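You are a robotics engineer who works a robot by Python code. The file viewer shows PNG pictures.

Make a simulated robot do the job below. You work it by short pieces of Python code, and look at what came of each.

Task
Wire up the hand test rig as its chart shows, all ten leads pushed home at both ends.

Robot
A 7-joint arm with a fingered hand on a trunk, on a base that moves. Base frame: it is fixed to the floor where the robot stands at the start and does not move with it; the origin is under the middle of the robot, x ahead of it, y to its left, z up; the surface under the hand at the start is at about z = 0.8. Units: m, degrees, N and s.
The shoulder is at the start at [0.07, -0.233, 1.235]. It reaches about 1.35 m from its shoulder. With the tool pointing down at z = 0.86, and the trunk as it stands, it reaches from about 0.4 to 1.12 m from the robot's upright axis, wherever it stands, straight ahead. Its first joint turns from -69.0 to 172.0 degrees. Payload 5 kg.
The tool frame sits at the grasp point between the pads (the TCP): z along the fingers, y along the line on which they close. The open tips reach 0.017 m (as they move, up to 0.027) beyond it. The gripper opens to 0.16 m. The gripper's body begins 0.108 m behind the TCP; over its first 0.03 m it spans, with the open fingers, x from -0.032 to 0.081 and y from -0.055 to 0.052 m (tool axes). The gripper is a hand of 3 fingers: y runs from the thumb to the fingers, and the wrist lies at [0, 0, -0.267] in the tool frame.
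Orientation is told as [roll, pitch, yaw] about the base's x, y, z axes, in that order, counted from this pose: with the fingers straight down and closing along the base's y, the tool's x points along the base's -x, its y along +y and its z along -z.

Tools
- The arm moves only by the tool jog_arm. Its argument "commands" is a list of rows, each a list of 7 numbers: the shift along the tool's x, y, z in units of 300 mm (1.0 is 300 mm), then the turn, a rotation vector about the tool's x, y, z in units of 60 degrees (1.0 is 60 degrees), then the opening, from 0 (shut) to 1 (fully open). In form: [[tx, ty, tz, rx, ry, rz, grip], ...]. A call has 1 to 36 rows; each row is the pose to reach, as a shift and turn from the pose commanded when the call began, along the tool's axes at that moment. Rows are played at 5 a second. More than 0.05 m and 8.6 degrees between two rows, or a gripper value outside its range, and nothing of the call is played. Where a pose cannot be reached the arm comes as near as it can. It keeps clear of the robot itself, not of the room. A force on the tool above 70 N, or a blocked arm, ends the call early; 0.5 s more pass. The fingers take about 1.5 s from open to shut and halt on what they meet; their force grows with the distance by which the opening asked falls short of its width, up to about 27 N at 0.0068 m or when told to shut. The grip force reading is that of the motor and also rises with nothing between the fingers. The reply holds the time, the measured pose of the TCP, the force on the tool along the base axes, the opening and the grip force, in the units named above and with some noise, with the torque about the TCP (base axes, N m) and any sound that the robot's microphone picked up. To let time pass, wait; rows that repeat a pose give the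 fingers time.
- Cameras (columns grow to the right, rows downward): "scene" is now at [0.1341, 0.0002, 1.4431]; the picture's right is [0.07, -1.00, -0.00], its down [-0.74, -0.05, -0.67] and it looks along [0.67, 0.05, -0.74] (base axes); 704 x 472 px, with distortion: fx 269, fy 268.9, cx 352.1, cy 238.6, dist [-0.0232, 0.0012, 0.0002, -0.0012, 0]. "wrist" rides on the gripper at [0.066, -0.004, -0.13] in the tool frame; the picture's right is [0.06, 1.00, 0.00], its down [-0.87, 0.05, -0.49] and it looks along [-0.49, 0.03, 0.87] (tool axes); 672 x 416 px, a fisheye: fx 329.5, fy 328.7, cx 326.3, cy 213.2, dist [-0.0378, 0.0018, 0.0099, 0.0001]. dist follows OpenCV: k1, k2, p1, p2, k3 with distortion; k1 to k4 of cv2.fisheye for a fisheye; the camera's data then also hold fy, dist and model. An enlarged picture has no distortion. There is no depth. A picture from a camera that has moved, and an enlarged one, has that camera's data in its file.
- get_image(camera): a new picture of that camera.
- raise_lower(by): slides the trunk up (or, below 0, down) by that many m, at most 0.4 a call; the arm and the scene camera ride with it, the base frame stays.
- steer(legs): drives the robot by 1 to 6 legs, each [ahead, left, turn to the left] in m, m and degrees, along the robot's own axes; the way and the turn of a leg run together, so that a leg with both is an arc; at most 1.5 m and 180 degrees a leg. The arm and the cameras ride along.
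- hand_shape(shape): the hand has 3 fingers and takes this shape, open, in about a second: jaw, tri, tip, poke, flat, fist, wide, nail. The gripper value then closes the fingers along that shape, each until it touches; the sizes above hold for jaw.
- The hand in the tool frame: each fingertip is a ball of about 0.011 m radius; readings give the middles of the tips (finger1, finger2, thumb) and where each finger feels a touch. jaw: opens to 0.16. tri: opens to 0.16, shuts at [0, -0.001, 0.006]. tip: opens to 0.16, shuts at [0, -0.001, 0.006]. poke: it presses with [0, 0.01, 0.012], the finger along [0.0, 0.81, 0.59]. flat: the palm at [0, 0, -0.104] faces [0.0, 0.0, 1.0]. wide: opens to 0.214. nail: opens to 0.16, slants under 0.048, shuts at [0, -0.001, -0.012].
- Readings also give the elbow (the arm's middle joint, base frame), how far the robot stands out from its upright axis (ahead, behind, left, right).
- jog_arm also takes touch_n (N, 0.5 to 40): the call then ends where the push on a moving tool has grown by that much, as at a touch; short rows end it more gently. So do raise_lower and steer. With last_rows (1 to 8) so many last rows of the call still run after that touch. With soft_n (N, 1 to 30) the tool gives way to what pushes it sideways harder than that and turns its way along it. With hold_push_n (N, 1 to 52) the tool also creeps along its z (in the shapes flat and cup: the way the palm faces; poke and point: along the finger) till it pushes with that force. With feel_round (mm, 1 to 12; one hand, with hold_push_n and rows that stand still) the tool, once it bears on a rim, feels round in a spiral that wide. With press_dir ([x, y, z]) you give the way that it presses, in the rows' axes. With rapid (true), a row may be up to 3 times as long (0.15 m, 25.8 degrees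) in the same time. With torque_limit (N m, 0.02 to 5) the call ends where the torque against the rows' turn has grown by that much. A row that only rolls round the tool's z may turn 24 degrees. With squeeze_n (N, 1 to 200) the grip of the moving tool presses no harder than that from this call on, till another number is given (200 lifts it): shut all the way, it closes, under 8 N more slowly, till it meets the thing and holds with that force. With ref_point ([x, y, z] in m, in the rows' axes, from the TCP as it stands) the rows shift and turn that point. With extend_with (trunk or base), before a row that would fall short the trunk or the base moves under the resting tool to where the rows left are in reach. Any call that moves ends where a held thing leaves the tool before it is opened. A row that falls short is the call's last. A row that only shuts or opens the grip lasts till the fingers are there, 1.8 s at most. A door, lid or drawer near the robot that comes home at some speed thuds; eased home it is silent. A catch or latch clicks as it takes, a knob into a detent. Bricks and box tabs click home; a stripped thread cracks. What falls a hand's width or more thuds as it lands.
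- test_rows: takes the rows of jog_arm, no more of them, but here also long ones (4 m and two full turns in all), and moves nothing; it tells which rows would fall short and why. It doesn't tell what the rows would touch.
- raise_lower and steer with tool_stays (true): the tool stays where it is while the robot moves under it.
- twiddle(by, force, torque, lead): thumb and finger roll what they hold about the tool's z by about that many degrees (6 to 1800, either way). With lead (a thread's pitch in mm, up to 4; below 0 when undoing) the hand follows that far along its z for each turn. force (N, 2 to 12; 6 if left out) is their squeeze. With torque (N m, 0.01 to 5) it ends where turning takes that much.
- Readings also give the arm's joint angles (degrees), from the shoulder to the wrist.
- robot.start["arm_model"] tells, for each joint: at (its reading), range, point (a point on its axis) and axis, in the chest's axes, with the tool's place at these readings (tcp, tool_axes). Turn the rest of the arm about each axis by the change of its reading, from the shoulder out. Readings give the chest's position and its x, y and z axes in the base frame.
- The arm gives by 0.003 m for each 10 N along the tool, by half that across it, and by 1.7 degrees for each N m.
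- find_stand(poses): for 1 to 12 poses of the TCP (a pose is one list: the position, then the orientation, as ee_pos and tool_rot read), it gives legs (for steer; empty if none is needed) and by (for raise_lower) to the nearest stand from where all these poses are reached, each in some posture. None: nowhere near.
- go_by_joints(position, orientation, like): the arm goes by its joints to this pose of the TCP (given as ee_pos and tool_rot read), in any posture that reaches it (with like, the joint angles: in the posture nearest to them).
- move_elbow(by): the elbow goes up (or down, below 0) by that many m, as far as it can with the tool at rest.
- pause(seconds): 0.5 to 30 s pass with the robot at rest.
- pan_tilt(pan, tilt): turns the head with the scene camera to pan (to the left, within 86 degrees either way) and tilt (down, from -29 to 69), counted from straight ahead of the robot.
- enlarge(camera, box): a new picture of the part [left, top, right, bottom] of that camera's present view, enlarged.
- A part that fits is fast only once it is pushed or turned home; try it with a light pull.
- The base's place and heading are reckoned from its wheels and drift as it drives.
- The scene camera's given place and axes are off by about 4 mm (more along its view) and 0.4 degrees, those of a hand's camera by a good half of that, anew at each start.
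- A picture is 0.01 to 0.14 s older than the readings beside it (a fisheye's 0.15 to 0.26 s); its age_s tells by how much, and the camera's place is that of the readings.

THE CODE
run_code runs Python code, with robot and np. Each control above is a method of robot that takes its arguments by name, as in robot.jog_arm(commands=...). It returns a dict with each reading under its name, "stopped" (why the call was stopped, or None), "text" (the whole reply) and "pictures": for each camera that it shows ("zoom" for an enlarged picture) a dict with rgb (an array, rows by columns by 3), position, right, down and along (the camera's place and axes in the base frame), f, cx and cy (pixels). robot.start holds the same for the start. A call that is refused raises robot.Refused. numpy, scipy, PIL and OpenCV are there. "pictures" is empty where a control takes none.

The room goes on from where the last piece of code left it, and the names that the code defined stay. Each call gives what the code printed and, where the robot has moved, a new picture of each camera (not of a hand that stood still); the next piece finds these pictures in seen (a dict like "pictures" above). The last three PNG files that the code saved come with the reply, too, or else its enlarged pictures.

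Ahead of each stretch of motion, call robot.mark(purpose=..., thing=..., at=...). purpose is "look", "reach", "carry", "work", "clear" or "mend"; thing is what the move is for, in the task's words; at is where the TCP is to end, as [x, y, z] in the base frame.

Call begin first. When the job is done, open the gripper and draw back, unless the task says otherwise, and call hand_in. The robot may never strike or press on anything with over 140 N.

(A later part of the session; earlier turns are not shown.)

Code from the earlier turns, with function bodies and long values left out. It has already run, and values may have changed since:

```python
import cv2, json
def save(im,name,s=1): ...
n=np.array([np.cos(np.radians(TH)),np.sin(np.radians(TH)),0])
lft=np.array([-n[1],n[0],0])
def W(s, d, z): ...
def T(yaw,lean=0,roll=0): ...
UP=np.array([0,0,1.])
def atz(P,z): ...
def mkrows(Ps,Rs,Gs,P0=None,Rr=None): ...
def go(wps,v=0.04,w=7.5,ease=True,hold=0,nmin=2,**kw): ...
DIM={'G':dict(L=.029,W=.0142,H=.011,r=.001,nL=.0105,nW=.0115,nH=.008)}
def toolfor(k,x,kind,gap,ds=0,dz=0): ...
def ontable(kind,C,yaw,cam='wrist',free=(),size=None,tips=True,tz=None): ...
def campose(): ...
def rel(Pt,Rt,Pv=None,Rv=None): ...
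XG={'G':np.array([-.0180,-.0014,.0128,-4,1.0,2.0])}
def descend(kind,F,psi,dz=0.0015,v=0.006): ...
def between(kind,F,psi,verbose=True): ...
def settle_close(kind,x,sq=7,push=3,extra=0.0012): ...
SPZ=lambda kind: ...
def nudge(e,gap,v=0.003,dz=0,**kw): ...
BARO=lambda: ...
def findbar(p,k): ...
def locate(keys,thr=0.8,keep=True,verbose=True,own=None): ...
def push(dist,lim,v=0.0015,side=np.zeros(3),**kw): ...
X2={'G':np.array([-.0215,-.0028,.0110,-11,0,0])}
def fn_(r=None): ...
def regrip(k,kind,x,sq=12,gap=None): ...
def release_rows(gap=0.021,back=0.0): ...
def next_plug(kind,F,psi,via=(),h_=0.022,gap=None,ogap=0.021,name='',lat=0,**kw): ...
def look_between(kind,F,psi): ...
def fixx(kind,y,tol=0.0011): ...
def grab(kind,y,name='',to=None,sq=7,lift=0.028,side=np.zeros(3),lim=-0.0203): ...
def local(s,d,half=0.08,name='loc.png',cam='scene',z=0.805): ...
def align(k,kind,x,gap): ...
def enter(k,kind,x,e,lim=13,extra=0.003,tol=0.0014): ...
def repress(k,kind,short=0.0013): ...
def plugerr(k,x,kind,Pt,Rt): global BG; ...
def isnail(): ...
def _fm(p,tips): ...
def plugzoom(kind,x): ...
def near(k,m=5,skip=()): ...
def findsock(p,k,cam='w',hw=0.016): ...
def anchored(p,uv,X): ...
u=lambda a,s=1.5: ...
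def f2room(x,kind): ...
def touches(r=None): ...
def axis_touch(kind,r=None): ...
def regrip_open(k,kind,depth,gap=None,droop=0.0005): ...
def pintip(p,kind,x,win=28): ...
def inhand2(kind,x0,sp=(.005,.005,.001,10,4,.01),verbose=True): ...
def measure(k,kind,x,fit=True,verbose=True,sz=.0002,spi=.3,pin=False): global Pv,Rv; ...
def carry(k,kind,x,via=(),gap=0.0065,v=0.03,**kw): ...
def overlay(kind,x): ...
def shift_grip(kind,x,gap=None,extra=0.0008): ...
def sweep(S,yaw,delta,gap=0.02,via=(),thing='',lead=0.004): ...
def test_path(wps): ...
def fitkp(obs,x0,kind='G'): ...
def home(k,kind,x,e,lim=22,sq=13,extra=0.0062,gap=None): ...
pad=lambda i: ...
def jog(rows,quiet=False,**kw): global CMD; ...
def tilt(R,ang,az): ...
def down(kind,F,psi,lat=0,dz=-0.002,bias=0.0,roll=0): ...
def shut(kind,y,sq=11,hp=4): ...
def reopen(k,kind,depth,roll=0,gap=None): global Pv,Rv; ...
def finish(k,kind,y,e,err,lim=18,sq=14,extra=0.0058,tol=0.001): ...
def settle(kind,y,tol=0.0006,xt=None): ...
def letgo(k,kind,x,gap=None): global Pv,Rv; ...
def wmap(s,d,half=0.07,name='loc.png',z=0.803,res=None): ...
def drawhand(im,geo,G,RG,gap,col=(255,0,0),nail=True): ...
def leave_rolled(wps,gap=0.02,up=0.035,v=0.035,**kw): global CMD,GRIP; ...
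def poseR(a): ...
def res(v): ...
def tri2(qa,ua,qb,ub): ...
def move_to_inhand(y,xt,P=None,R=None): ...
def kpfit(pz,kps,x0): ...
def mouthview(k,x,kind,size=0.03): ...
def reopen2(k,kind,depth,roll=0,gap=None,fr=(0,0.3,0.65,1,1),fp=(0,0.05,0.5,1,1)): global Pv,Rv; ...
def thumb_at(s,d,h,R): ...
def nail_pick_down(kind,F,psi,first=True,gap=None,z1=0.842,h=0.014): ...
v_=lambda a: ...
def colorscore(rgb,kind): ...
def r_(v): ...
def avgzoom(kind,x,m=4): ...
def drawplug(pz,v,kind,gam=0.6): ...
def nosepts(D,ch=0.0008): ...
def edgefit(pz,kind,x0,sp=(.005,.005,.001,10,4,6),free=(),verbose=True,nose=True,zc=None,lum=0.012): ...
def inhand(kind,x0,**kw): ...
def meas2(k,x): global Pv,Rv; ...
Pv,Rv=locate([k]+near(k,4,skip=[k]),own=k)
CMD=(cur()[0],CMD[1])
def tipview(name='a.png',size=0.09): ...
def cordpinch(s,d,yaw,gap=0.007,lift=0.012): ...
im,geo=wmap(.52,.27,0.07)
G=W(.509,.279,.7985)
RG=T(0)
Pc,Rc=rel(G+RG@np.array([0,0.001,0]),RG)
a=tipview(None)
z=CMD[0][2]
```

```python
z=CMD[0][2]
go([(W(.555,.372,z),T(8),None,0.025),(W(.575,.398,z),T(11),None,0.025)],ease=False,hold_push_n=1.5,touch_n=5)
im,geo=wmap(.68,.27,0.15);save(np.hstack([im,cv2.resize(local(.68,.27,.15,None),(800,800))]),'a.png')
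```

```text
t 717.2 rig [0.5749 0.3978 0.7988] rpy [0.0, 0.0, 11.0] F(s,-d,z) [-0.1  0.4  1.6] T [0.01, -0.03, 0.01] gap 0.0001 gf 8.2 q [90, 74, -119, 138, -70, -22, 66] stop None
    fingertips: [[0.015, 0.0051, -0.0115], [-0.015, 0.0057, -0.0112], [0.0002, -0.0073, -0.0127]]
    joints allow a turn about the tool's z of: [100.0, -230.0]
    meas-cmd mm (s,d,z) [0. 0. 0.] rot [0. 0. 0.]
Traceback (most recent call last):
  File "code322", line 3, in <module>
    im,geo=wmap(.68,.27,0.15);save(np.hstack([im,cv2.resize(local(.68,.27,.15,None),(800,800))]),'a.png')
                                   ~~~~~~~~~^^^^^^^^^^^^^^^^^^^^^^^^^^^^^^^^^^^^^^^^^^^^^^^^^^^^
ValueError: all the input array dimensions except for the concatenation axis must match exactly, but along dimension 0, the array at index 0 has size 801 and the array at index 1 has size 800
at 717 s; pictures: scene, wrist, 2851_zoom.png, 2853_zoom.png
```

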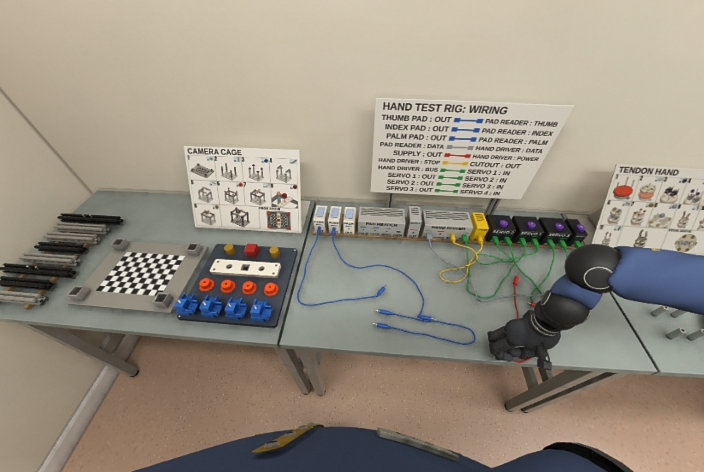

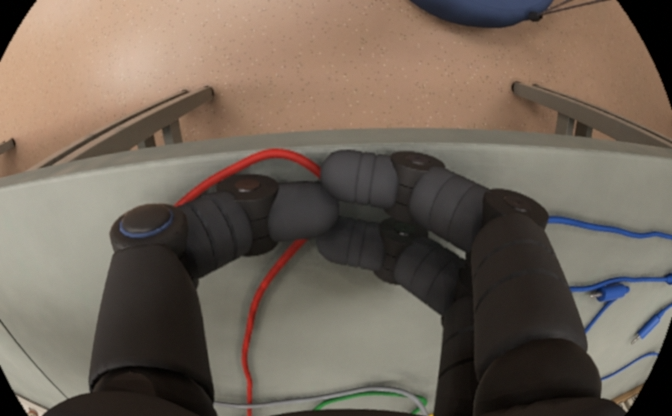

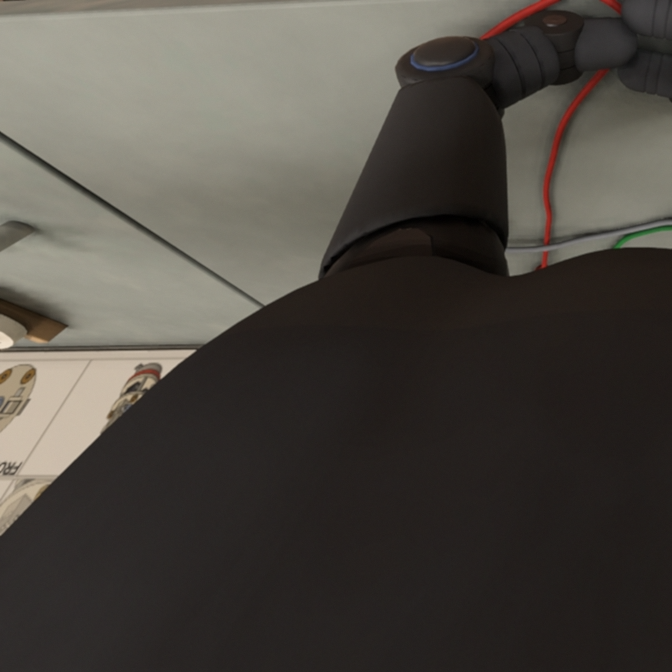

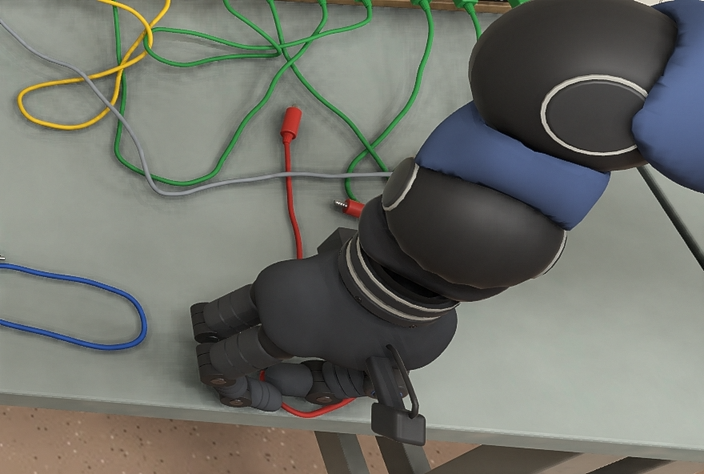

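```python
save(local(.67,.19,.09,None),'a.png')
```

```text
at 717 s; pictures: a.png
```

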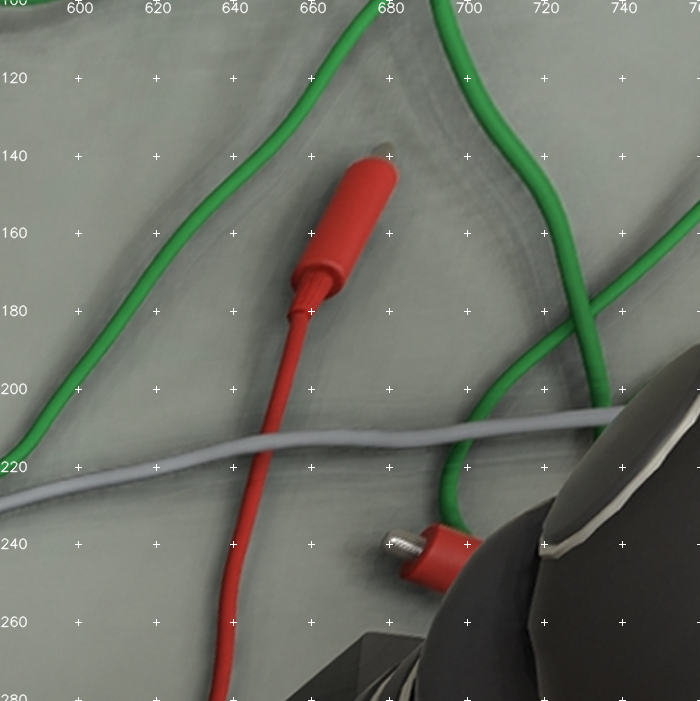

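```python
z=CMD[0][2]
go([(W(.565,.405,z),T(9),None,0.015)],ease=False,hold_push_n=1.5,touch_n=5,quiet=True)
robot.mark(purpose='clear',thing='red lead',at=list(W(.57,.39,.84)))
P,R=CMD
jog(mkrows([P+UP*0.001,P+UP*0.003],[R,R],[0.010/.16]*2),quiet=True)
XG['R']=np.array([-.0245,-.001,-.0078,-4.5,0,0]);X2['R']=np.array([-.0262,-.0028,-.0122,-6.5,0,0])
go([(P+UP*0.02,R,0.012,0.03),(W(.58,.37,.845),T(6),0.016,0.06)],ease=False,quiet=True)
tgt=W(.655,.195,.845);robot.mark(purpose='reach',thing='red plug',at=list(W(.66,.175,.80)))
go([(W(.63,.27,.85),T(-3),0.02),(tgt,T(-7),0.022)],v=0.07,hold=1)
im,geo=wmap(.67,.185,0.07);save(im,'a.png')
```

```text
t 722.3 rig [0.6542 0.1928 0.8425] rpy [-0.4, 0.2, -7.1] F(s,-d,z) [-0.4 -0.5 -0.7] T [0.05, -0.02, 0.01] gap 0.0206 gf 0.1 q [96, 68, -114, 114, -73, -6, 69] stop None
    fingertips: [[0.0149, 0.0208, -0.012], [-0.0152, 0.0212, -0.0129], [-0.0008, -0.0235, -0.0133]]
    joints allow a turn about the tool's z of: [100.0, -240.0]
    meas-cmd mm (s,d,z) [-0.8 -2.2 -2.5] rot [-0.37  0.25 -0.1 ]
at 722 s; pictures: scene, wrist, a.png
```

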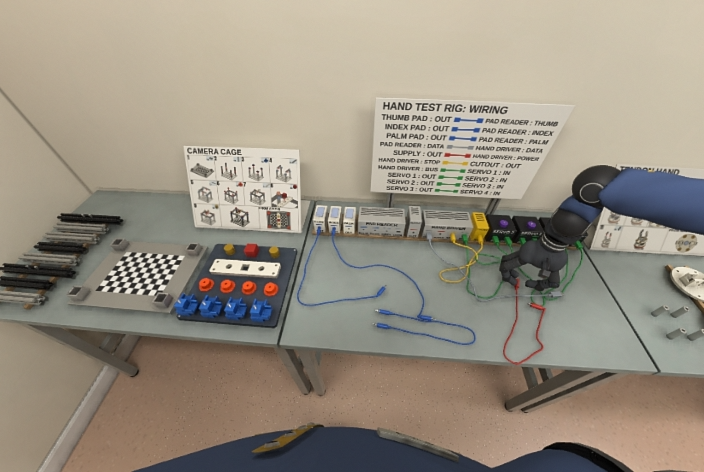

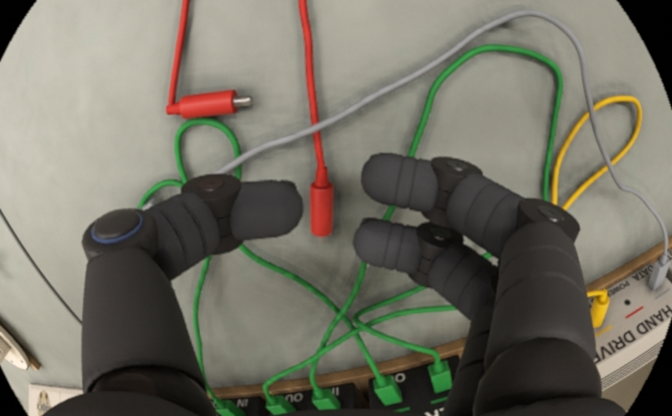

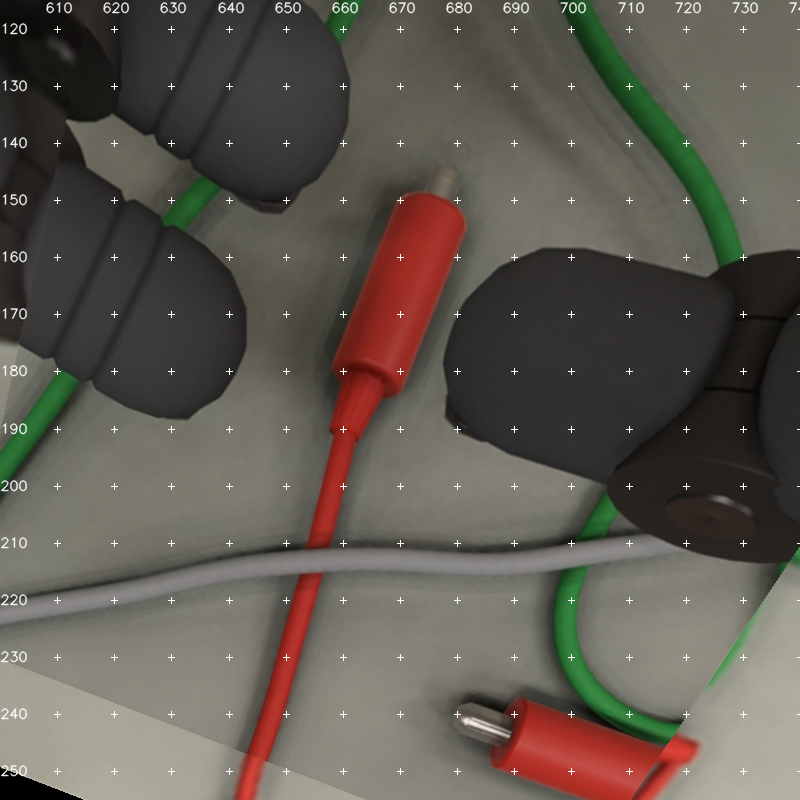

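```python
F,psi,im0=ontable('R',W(.669,.168,.807),-4)
F,psi,y,im=nail_pick_down('R',F,psi,gap=0.018)
save(np.hstack([cv2.resize(im0,(672,672)),cv2.resize(im,(672,672))]),'a.png')
```

```text
R wrist F rig [0.6741 0.1556 0.8075] yaw -4.5 []
R wrist F rig [0.6726 0.1572 0.8075] yaw -4.4 []
t 725.6 rig [0.6629 0.1822 0.799 ] rpy [-0.1, -0.1, -0.1] F(s,-d,z) [-0.5 -0.   0.6] T [0.02, 0.03, -0.02] gap 0.0174 gf 0.1 q [93, 67, -115, 110, -68, -7, 59] stop stopped in row 5: the force on the tool changed by as much as was asked; the commanded pose now lies on the row's line, as far along as the tool got
    fingertips: [[0.0152, 0.0192, -0.0118], [-0.0152, 0.0193, -0.0114], [0.0, -0.0211, -0.013]]
    joints allow a turn about the tool's z of: [110.0, -230.0]
    stopped in row 5: the force on the tool changed by as much as was asked; the commanded pose now lies on the row's line, as far along as the tool got
    meas-cmd mm (s,d,z) [-0.8  0.9  0. ] rot [-0.2  -0.11 -0.35]
fit F mm [-25.52  -0.23  -6.71] ypr [-4.2  0.1  0. ] sd [0.17 0.03 0.22 0.11 0.36 0.01] n 291 med px 0.55 {}
kinematic z -7.9
at 726 s; pictures: scene, wrist, a.png
```

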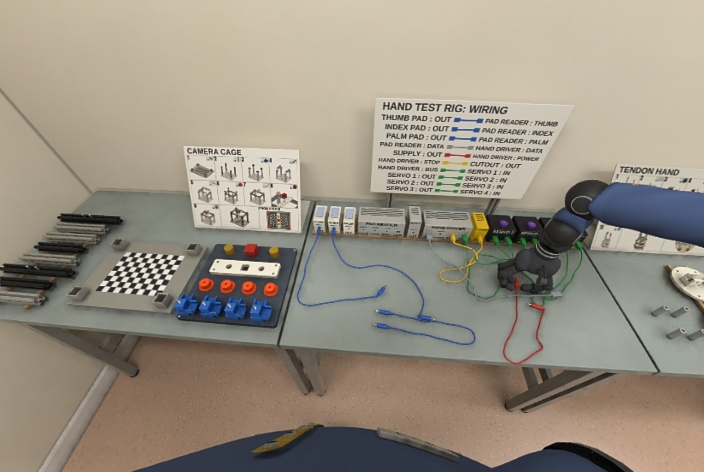

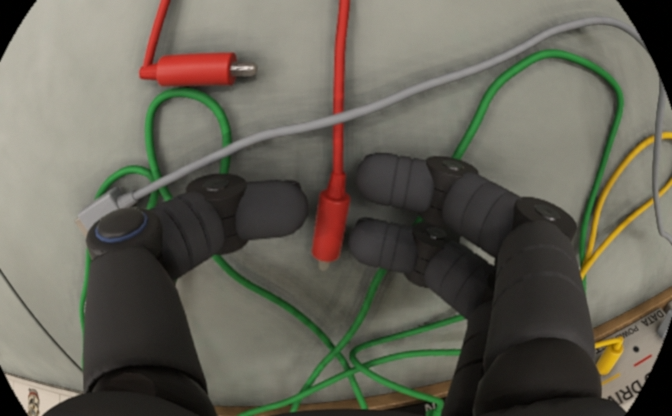

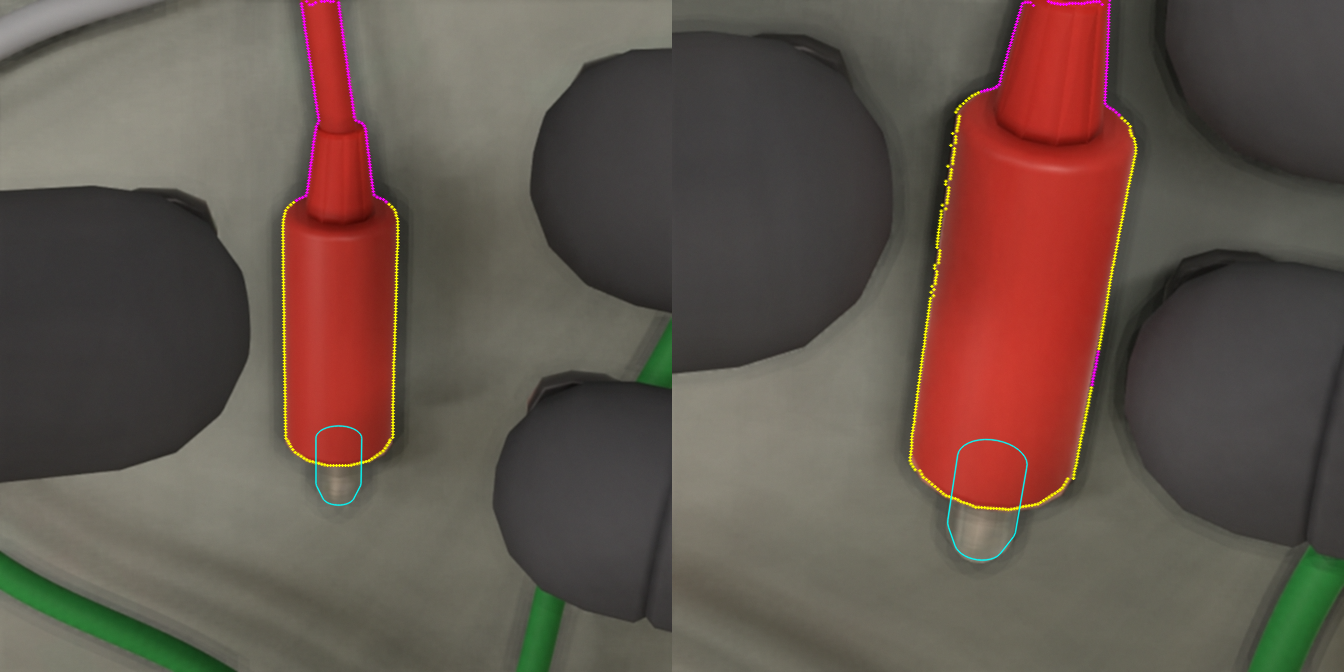

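```python
y=settle('R',y,xt=-0.0245,tol=0.0012)
y,im=shut('R',y,sq=7,hp=3)
robot.mark(purpose='carry',thing='red plug to the supply socket',at=list(W(.342,.04,.833)))
go([(CMD[0]+UP*0.007,CMD[1],None,0.005)],ease=False,hold=1)
x,im2=inhand2('R',y)
save(np.hstack([cv2.resize(im,(672,672)),cv2.resize(im2,(672,672))]),'a.png')
```

```text
settle [0.6 0.  0. ]
t 727.2 rig [0.6627 0.1822 0.7986] rpy [0.0, -0.1, -0.1] F(s,-d,z) [-0.6  0.6  2. ] T [0.0, 0.05, 0.01] gap 0.0056 gf 6.9 q [93, 67, -115, 110, -68, -7, 59] stop None
    mean force: [0.4, 0.0, 2.42]
    fingertips: [[0.0156, 0.0107, -0.0124], [-0.0144, 0.0131, -0.0119], [0.0, -0.0147, -0.0139]]
    touch: [[0.0139, 0.005, -0.0084], [-0.0146, 0.0062, -0.0078], [-0.0012, -0.0063, -0.0115]]
    joints allow a turn about the tool's z of: [110.0, -230.0]
    meas-cmd mm (s,d,z) [0. 0. 0.] rot [0. 0. 0.]
fit F mm [-24.94  -2.08  -7.67] ypr [-3.9  0.3  0. ] sd [0.39 0.05 0.49 0.25 0.95 0.01] n 102 med px 0.48 {}
t 728.2 rig [0.6624 0.1816 0.8039] rpy [-0.1, -0.1, -0.1] F(s,-d,z) [-0.1  0.   0.1] T [0.02, 0.03, -0.02] gap 0.0055 gf 7.5 q [93, 67, -115, 110, -69, -7, 59] stop None
    fingertips: [[0.0156, 0.0107, -0.0124], [-0.0144, 0.0131, -0.0119], [0.0, -0.0147, -0.0139]]
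    touch: [[0.0137, 0.0032, -0.0081], [-0.0145, 0.0058, -0.0086], [-0.0003, -0.0063, -0.0098]]
    joints allow a turn about the tool's z of: [110.0, -230.0]
    meas-cmd mm (s,d,z) [-0.2 -0.6 -1.7] rot [-0.1  0.  -0. ]
pin [304. 534.] pred [307. 524.] q 2.54
fit F mm [-26.4   -2.42  -6.63] ypr [-5.2 -3.3 -0. ] sd [0.58 0.04 0.73 0.21 0.57 0.01] n 107 med px 0.81 {}
at 728 s; pictures: scene, wrist, a.png
```

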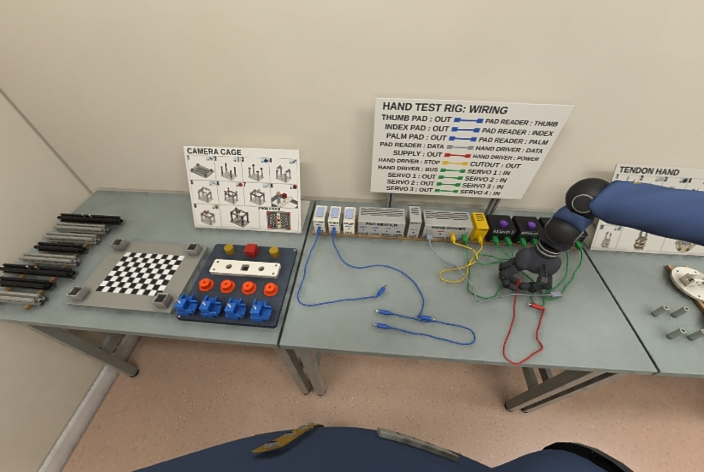

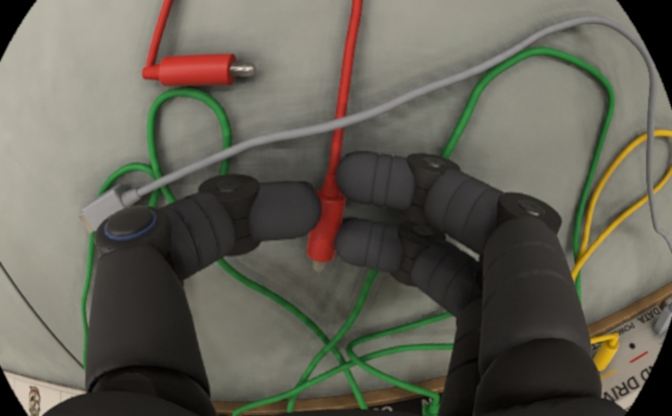

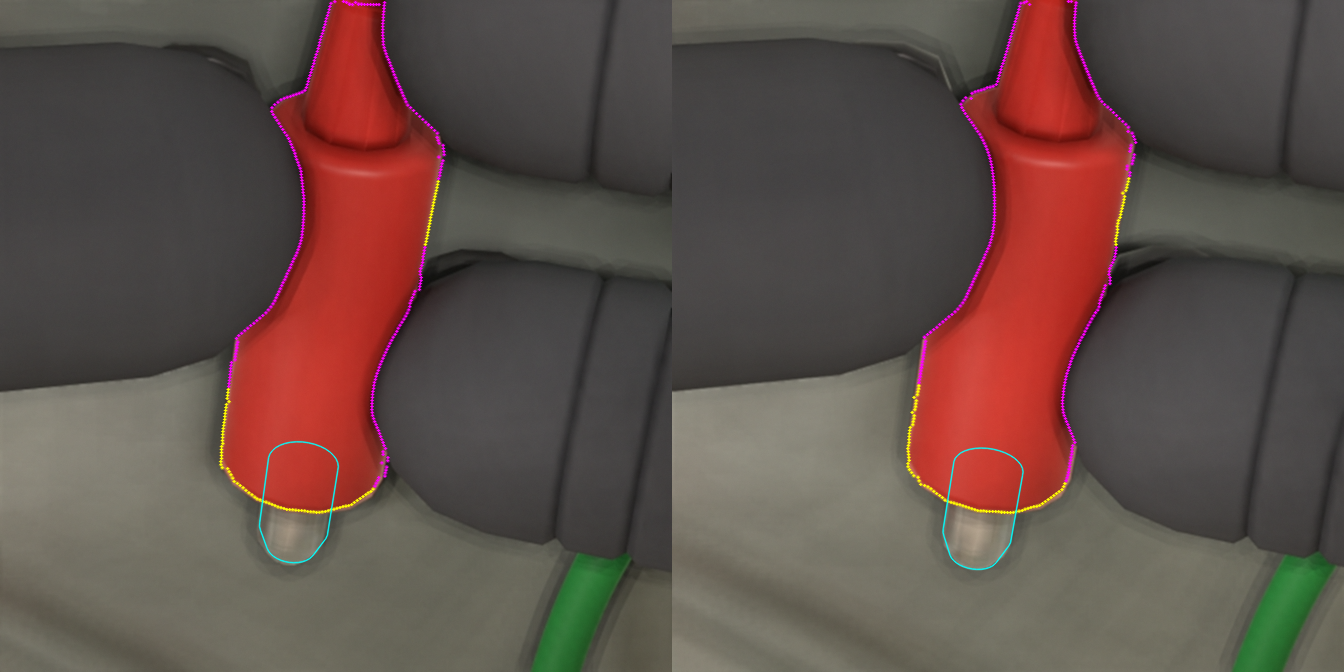

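```python
k='supply';x[5]=0
go([(W(.645,.182,.826),T(4),None,0.025),(W(.59,.18,.848),T(18),None,0.04),(W(.50,.155,.862),T(32),None,0.04)],ease=False,touch_n=2.5)
x,im=inhand2('R',x);save(local(.6,.24,.2,None),'a.png')
```

```text
t 735.8 rig [0.5008 0.1526 0.8576] rpy [0.2, 0.2, 32.1] F(s,-d,z) [-0.4  0.3 -0.3] T [0.0, 0.01, -0.02] gap 0.0046 gf 7.3 q [97, 54, -113, 115, -73, -4, 46] stop None
    fingertips: [[0.0156, 0.0107, -0.0124], [-0.0153, 0.0121, -0.0111], [0.0, -0.0147, -0.0139]]
    touch: [[0.0116, 0.0037, -0.003], [-0.0147, 0.0039, -0.0083], [-0.0034, -0.0061, -0.0056]]
    joints allow a turn about the tool's z of: [130.0, -220.0]
    meas-cmd mm (s,d,z) [ 0.8 -2.4 -4.4] rot [0.06 0.28 0.1 ]
pin [301. 516.] pred [307. 512.] q 2.07
fit F mm [-26.57  -2.79  -5.18] ypr [-6.1 -6.   0. ] sd [0.31 0.05 0.39 0.19 0.59 0.01] n 112 med px 0.81 {}
at 736 s; pictures: scene, wrist, a.png
```

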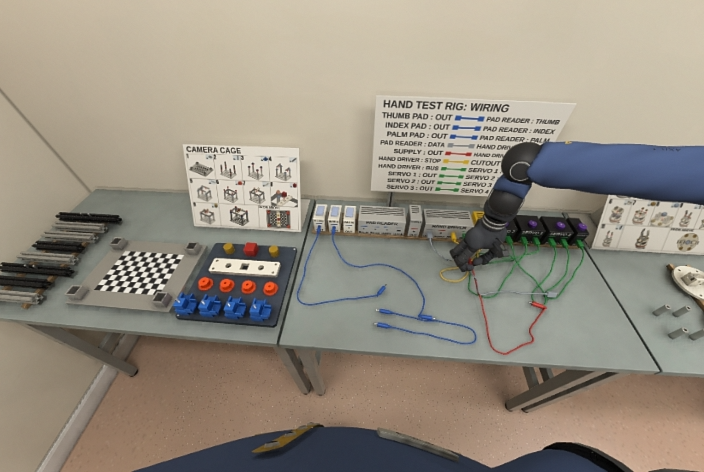

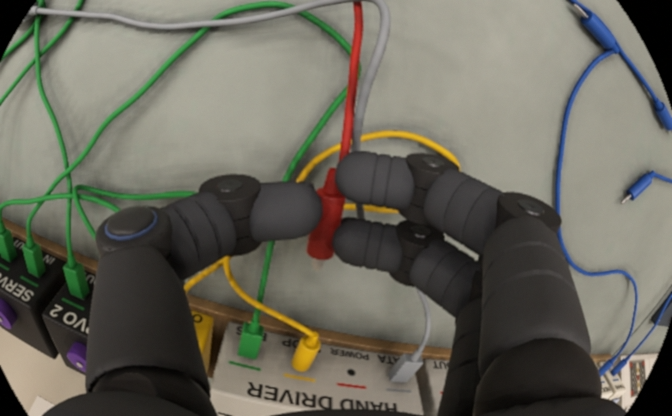

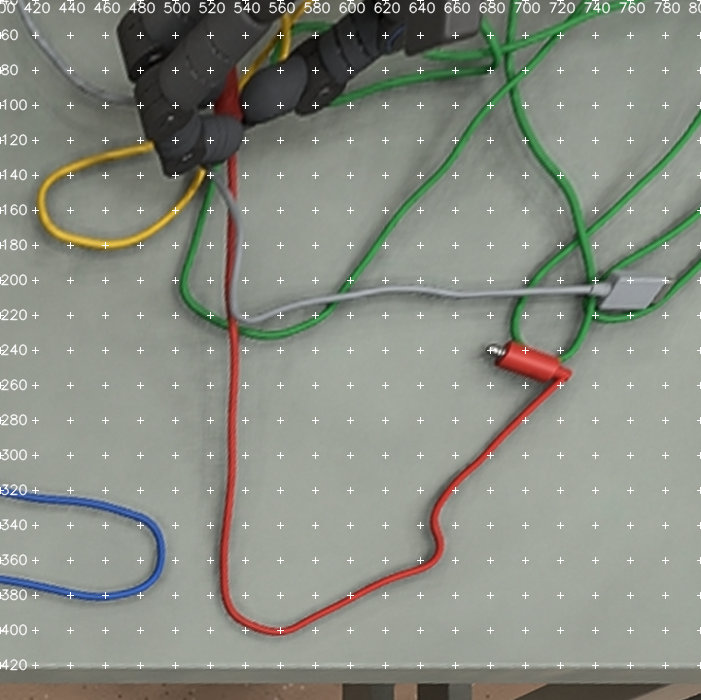

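```python
save(im,'b.png')
xr=np.r_[x[:5],12];xr[2]=-0.006;xr[0]=-0.026;xr[4]=-4.5
Pt,Rt=toolfor(k,xr,'R',0.0065);Pc,Rc=rel(Pt,Rt)
go([(W(.42,.135,.858),T(35,2,5),None,0.04),(atz(Pc-n*0.05-lft*0.008,.845),Rc,None,0.035),(Pc-n*0.016+UP*0.003,Rc,None,0.02)],ease=False,touch_n=2.5)
x,im=inhand2('R',np.r_[xr[:5],0]);save(im,'a.png')
```

```text
t 744.4 rig [0.3403 0.0598 0.8372] rpy [-11.5, 5.6, 23.0] F(s,-d,z) [ 0.8  0.6 -0.2] T [0.01, 0.02, 0.01] gap 0.0046 gf 6.7 q [100, 23, -124, 97, -72, 6, 66] stop None
    fingertips: [[0.0156, 0.0107, -0.0124], [-0.0153, 0.0121, -0.0111], [0.0, -0.0147, -0.0139]]
    touch: [[0.0115, 0.0047, -0.0034], [-0.014, 0.0037, -0.0075], [-0.0041, -0.0062, -0.0051]]
    joints allow a turn about the tool's z of: [110.0, -240.0]
    meas-cmd mm (s,d,z) [ 0.1 -0.2 -2.5] rot [0.01 0.27 0.52]
pin [305. 519.] pred [311. 525.] q 2.83
fit F mm [-26.7   -2.66  -4.93] ypr [-5.7 -6.6 -0. ] sd [0.41 0.06 0.57 0.26 1.24 0.01] n 67 med px 1.18 {}
at 744 s; pictures: scene, wrist, b.png, a.png
```

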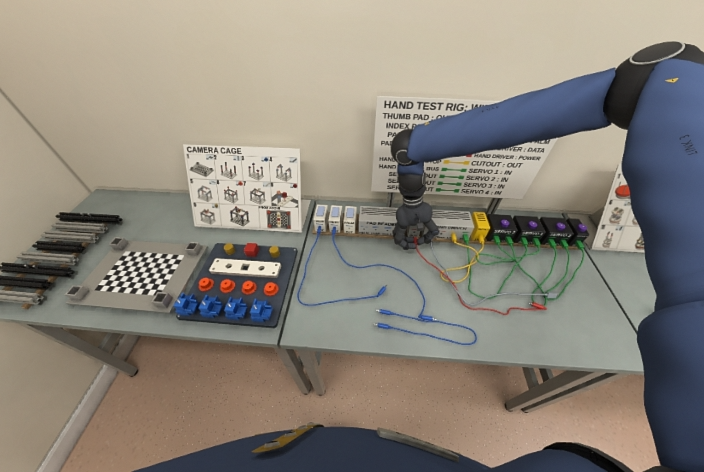

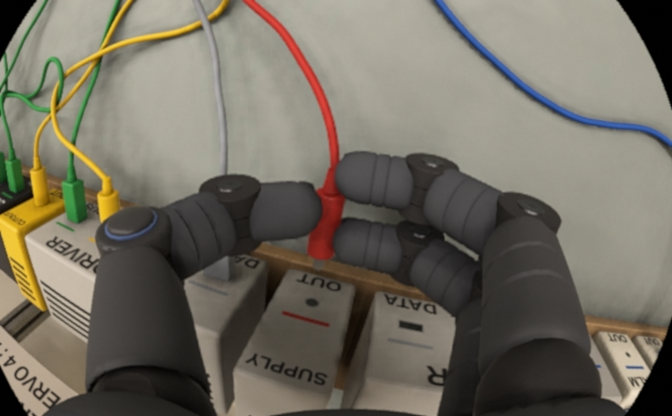

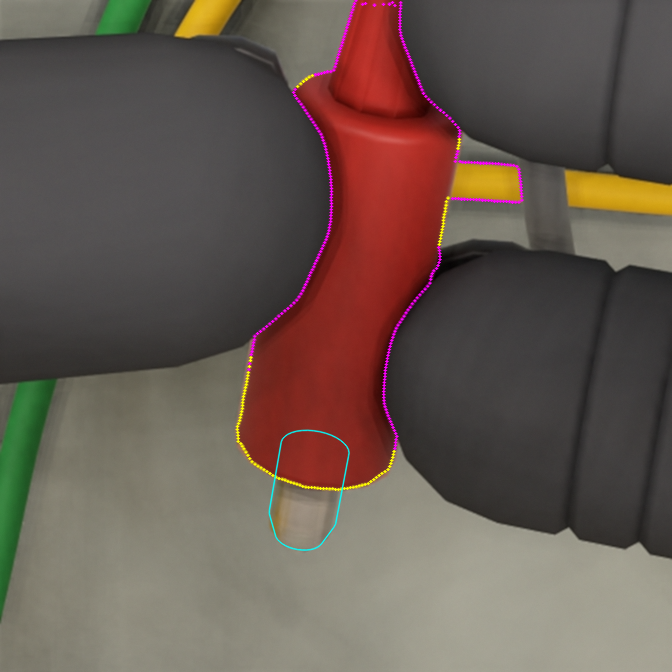

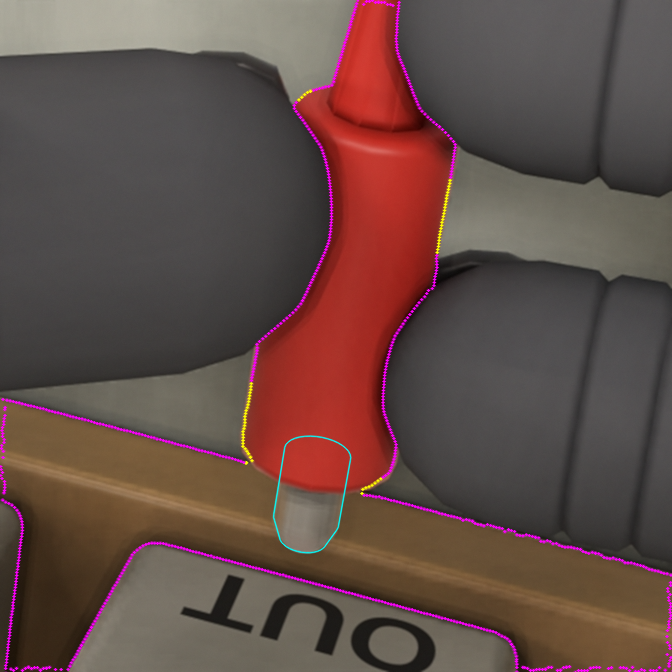

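```python
_cs1=colorscore
def colorscore(rgb,kind):
    if kind!='R': return _cs1(rgb,kind)
    im=cv2.GaussianBlur(rgb.astype(np.float32),(0,0),1.0);return (im[...,0]-1.85*im[...,1]-4)/(im.sum(2)+30)
DIM['R']['W']=DIM['R']['H']=0.0129
x,e,im=measure(k,'R',np.r_[x[:5],0],pin=True,sz=.002);save(im,'a.png')
```

```text
  seen supply bar:supply rdata bar:rdata | shift [1.1 1.3 0.9] res 1.2
pin [308. 518.] pred [312. 517.] q 2.99
fit F mm [-26.95  -2.57  -4.56] ypr [-5.5 -6.  -0. ] sd [0.45 0.05 0.58 0.19 0.63 0.01] n 106 med px 0.70 {}
nose tip off socket (s,gap,z) mm [ 0.13 23.66  2.69] plug ypr [  1.4  -1.4 -12. ] | body gap if level with socket 31.32
at 744 s; pictures: a.png
```

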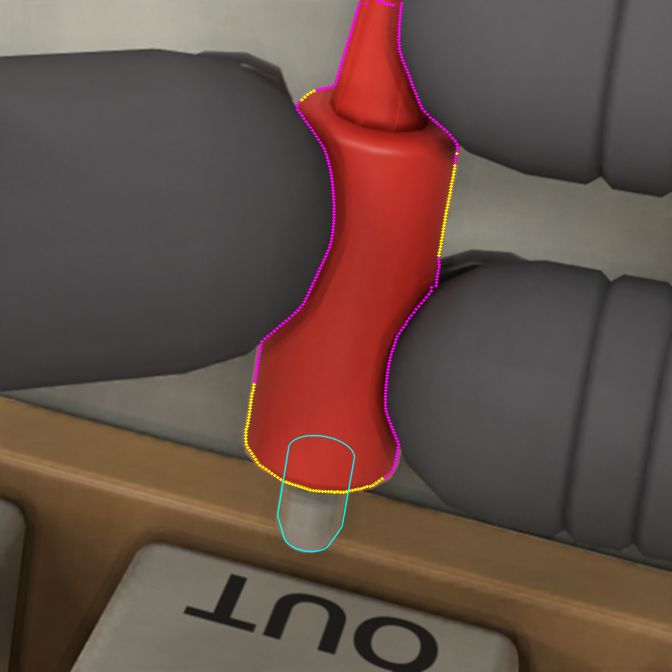

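```python
x,e,im=measure(k,'R',np.r_[-.025,x[1],-.007,x[3:5],0],pin=True,sz=.0002)
Pc,Rc,ang=align(k,'R',x,0.003);print(ang)
robot.mark(purpose='work',thing='red plug into the supply socket, to take it anew there',at=list(Pc+n*0.008))
go([(Pc-n*0.006,Rc,None,0.012),(Pc,Rc,None,0.005)],ease=False,hold=1,touch_n=3)
x,e,im=measure(k,'R',x,pin=True,sz=.0002);save(np.hstack([im,mouthview(k,x,'R',0.035)[:,672:]]),'a.png')
```

```text
seen supply bar:supply rdata bar:rdata | shift [1.1 1.2 0.7] res 1.3
pin [306. 522.] pred [312. 521.] q 2.99
fit F mm [-25.17  -2.63  -6.94] ypr [-5.4 -5.6 -0. ] sd [0.17 0.06 0.2  0.19 0.61 0.01] n 95 med px 0.75 {}
nose tip off socket (s,gap,z) mm [-0.13 25.11  4.97] plug ypr [  1.5  -1.  -12. ] | body gap if level with socket 31.32
1.8110886885997728
t 745.9 rig [0.3399 0.0385 0.8331] rpy [-11.8, 6.6, 21.2] F(s,-d,z) [ 0.7 -0.2 -0.6] T [0.01, -0.04, 0.01] gap 0.0046 gf 6.8 q [100, 21, -124, 92, -73, 9, 64] stop None
    fingertips: [[0.0156, 0.0107, -0.0124], [-0.0153, 0.0121, -0.0111], [0.0, -0.0147, -0.0139]]
    touch: [[0.0108, 0.0036, -0.0029], [-0.0144, 0.0045, -0.0087], [-0.0041, -0.0061, -0.0049]]
    joints allow a turn about the tool's z of: [110.0, -240.0]
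    meas-cmd mm (s,d,z) [ 0.5  0.5 -2.2] rot [-0.34  0.16  0.28]
  seen supply bar:supply rpalm | shift [ 1.6  0.4 -0. ] res 1.0
pin [306. 519.] pred [312. 521.] q 3.25
fit F mm [-25.24  -2.58  -6.83] ypr [-5.2 -5.1 -0. ] sd [0.16 0.05 0.19 0.19 0.6  0.01] n 107 med px 0.82 {}
nose tip off socket (s,gap,z) mm [ 0.81  2.05 -0.59] plug ypr [ -0.1   0.4 -12.2] | body gap if level with socket 11.55
at 746 s; pictures: scene, wrist, a.png
```

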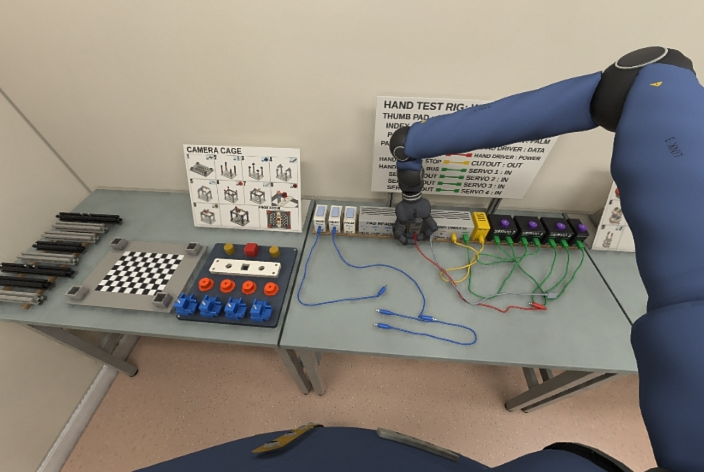

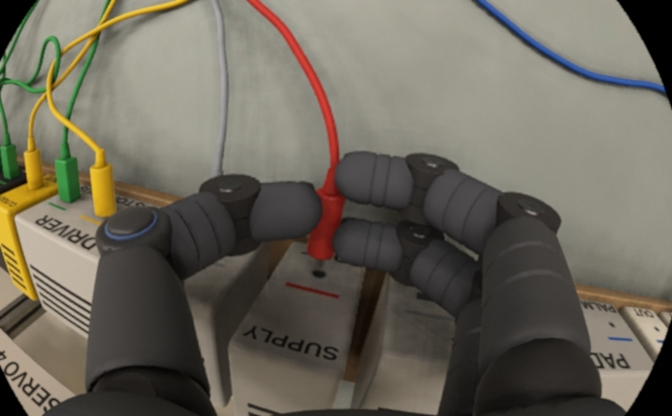

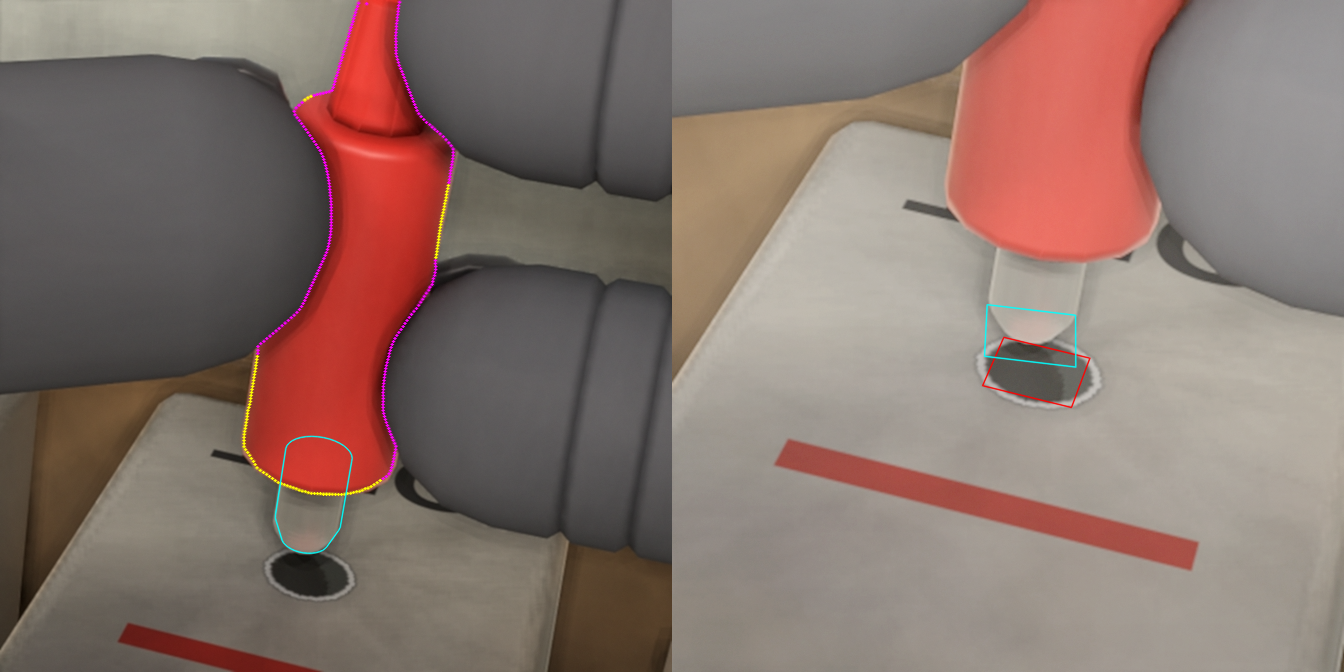

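```python
side=lft*e[0]*0.7-UP*e[2]*1.2
go([(CMD[0]+side+n*0.001,CMD[1],None,0.002),(CMD[0]+side+n*(e[1]+0.008),CMD[1],None,0.0018)],ease=False,touch_n=5,squeeze_n=8)
def meas3(k,x,kind='R',sz=.0004,spi=3):
    global Pv,Rv
    Pv,Rv=locate([k]+near(k,4,skip=[k]),own=k)
    y,im=inhand(kind,x,sp=[.004,.004,sz,4,spi,.01]);e,ypr=plugerr(k,y,kind,Pv,Rv);save(np.hstack([im,mouthview(k,y,kind,0.035)[:,:672]]),'a.png');return y,e
x,e=meas3(k,x)
```

```text
t 747.5 rig [0.338  0.0344 0.8348] rpy [-11.8, 6.5, 21.2] F(s,-d,z) [ 0.6  0.1 -1.2] T [0.02, 0.01, -0.05] gap 0.0038 gf 8.1 q [100, 21, -124, 91, -73, 9, 64] stop stopped in row 5: the force on the tool changed by as much as was asked; the commanded pose now lies on the row's line, as far along as the tool got
    fingertips: [[0.0156, 0.0107, -0.0124], [-0.0153, 0.0121, -0.0111], [0.0003, -0.0154, -0.0128]]
    touch: [[0.0121, 0.0038, -0.0017], [-0.012, 0.0039, -0.0051], [-0.0034, -0.0065, -0.0045]]
    joints allow a turn about the tool's z of: [110.0, -240.0]
    stopped in row 5: the force on the tool changed by as much as was asked; the commanded pose now lies on the row's line, as far along as the tool got
    meas-cmd mm (s,d,z) [-0.6  0.  -1.2] rot [-0.3   0.07  0.28]
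  seen bar:supply bar:stop rpalm | shift [ 0.5 -1.6 -0.1] res 0.6
fit F mm [-25.65  -3.02  -6.83] ypr [-5.9 -6.4 -0. ] sd [0.31 0.06 0.3  0.34 1.98 0.01] n 103 med px 0.39 {}
nose tip off socket (s,gap,z) mm [-0.57 -3.35 -0.25] plug ypr [ -0.5  -0.9 -12.2] | body gap if level with socket 6.09
at 747 s; pictures: scene, wrist, a.png
```

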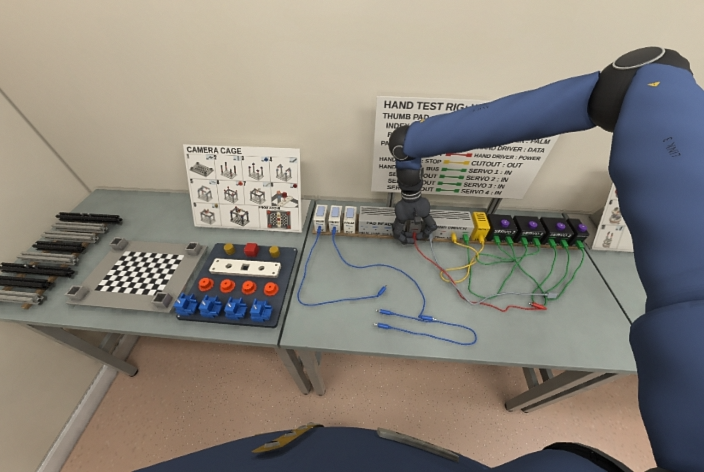

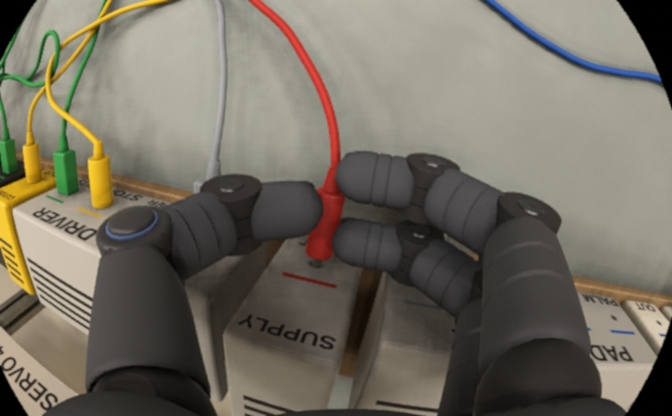

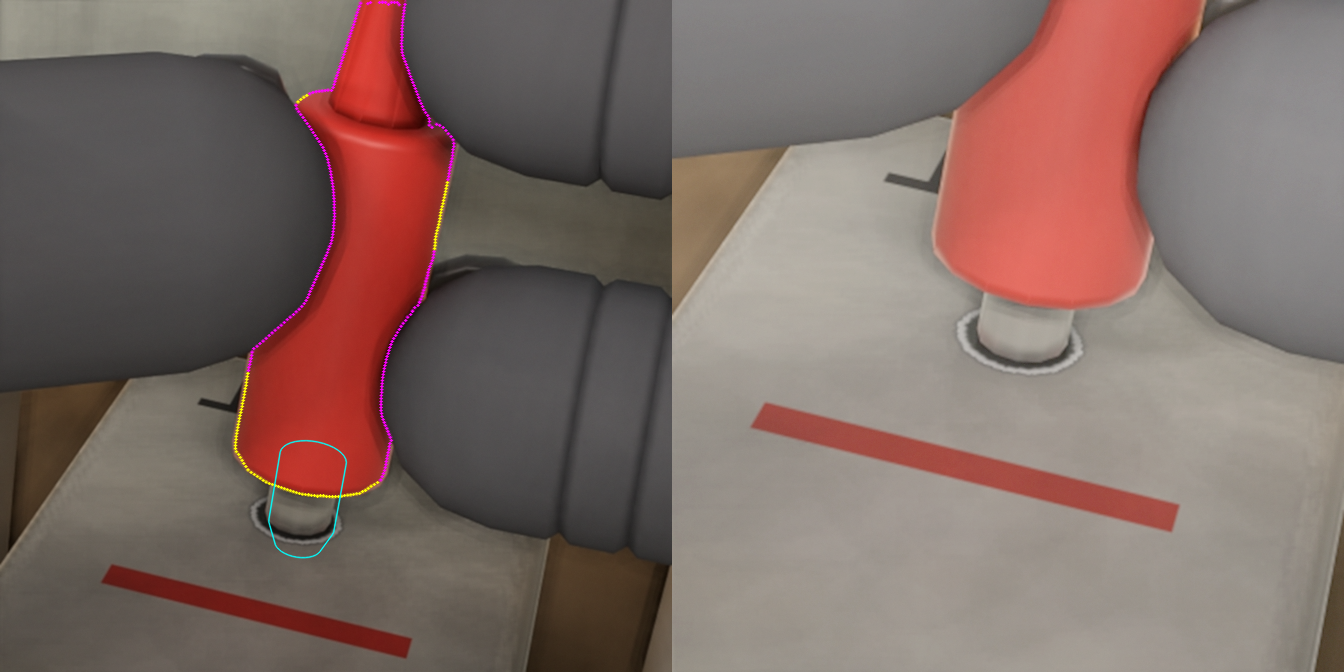

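```python
push(0.006,8,v=0.002,hold=1,squeeze_n=9)
x,e=meas3(k,x)
```

```text
t 748.5 rig [0.3381 0.0308 0.8352] rpy [-11.8, 6.6, 21.2] F(s,-d,z) [ 0.5 -5.4  0.8] T [0.0, -0.05, 0.01] gap 0.0029 gf 9.2 q [99, 21, -124, 90, -73, 9, 63] stop None
    fingertips: [[0.0156, 0.0107, -0.0124], [-0.0153, 0.0121, -0.0111], [0.0003, -0.0154, -0.0128]]
    touch: [[0.0091, 0.0039, -0.002], [-0.013, 0.0039, -0.0068], [-0.0056, -0.0075, -0.0028]]
    joints allow a turn about the tool's z of: [110.0, -240.0]
    meas-cmd mm (s,d,z) [-0.4  2.4 -0.8] rot [-0.34  0.16  0.28]
  seen bar:supply bar:stop rpalm | shift [2.3 0.2 0.2] res 0.7
fit F mm [-22.85  -2.86  -6.69] ypr [-5.3 -9.3 -0. ] sd [0.26 0.06 0.3  0.31 1.88 0.01] n 92 med px 0.28 {}
nose tip off socket (s,gap,z) mm [-0.66 -3.62  0.1 ] plug ypr [  0.6  -3.6 -12.1] | body gap if level with socket 5.84
at 748 s; pictures: scene, wrist, a.png
```

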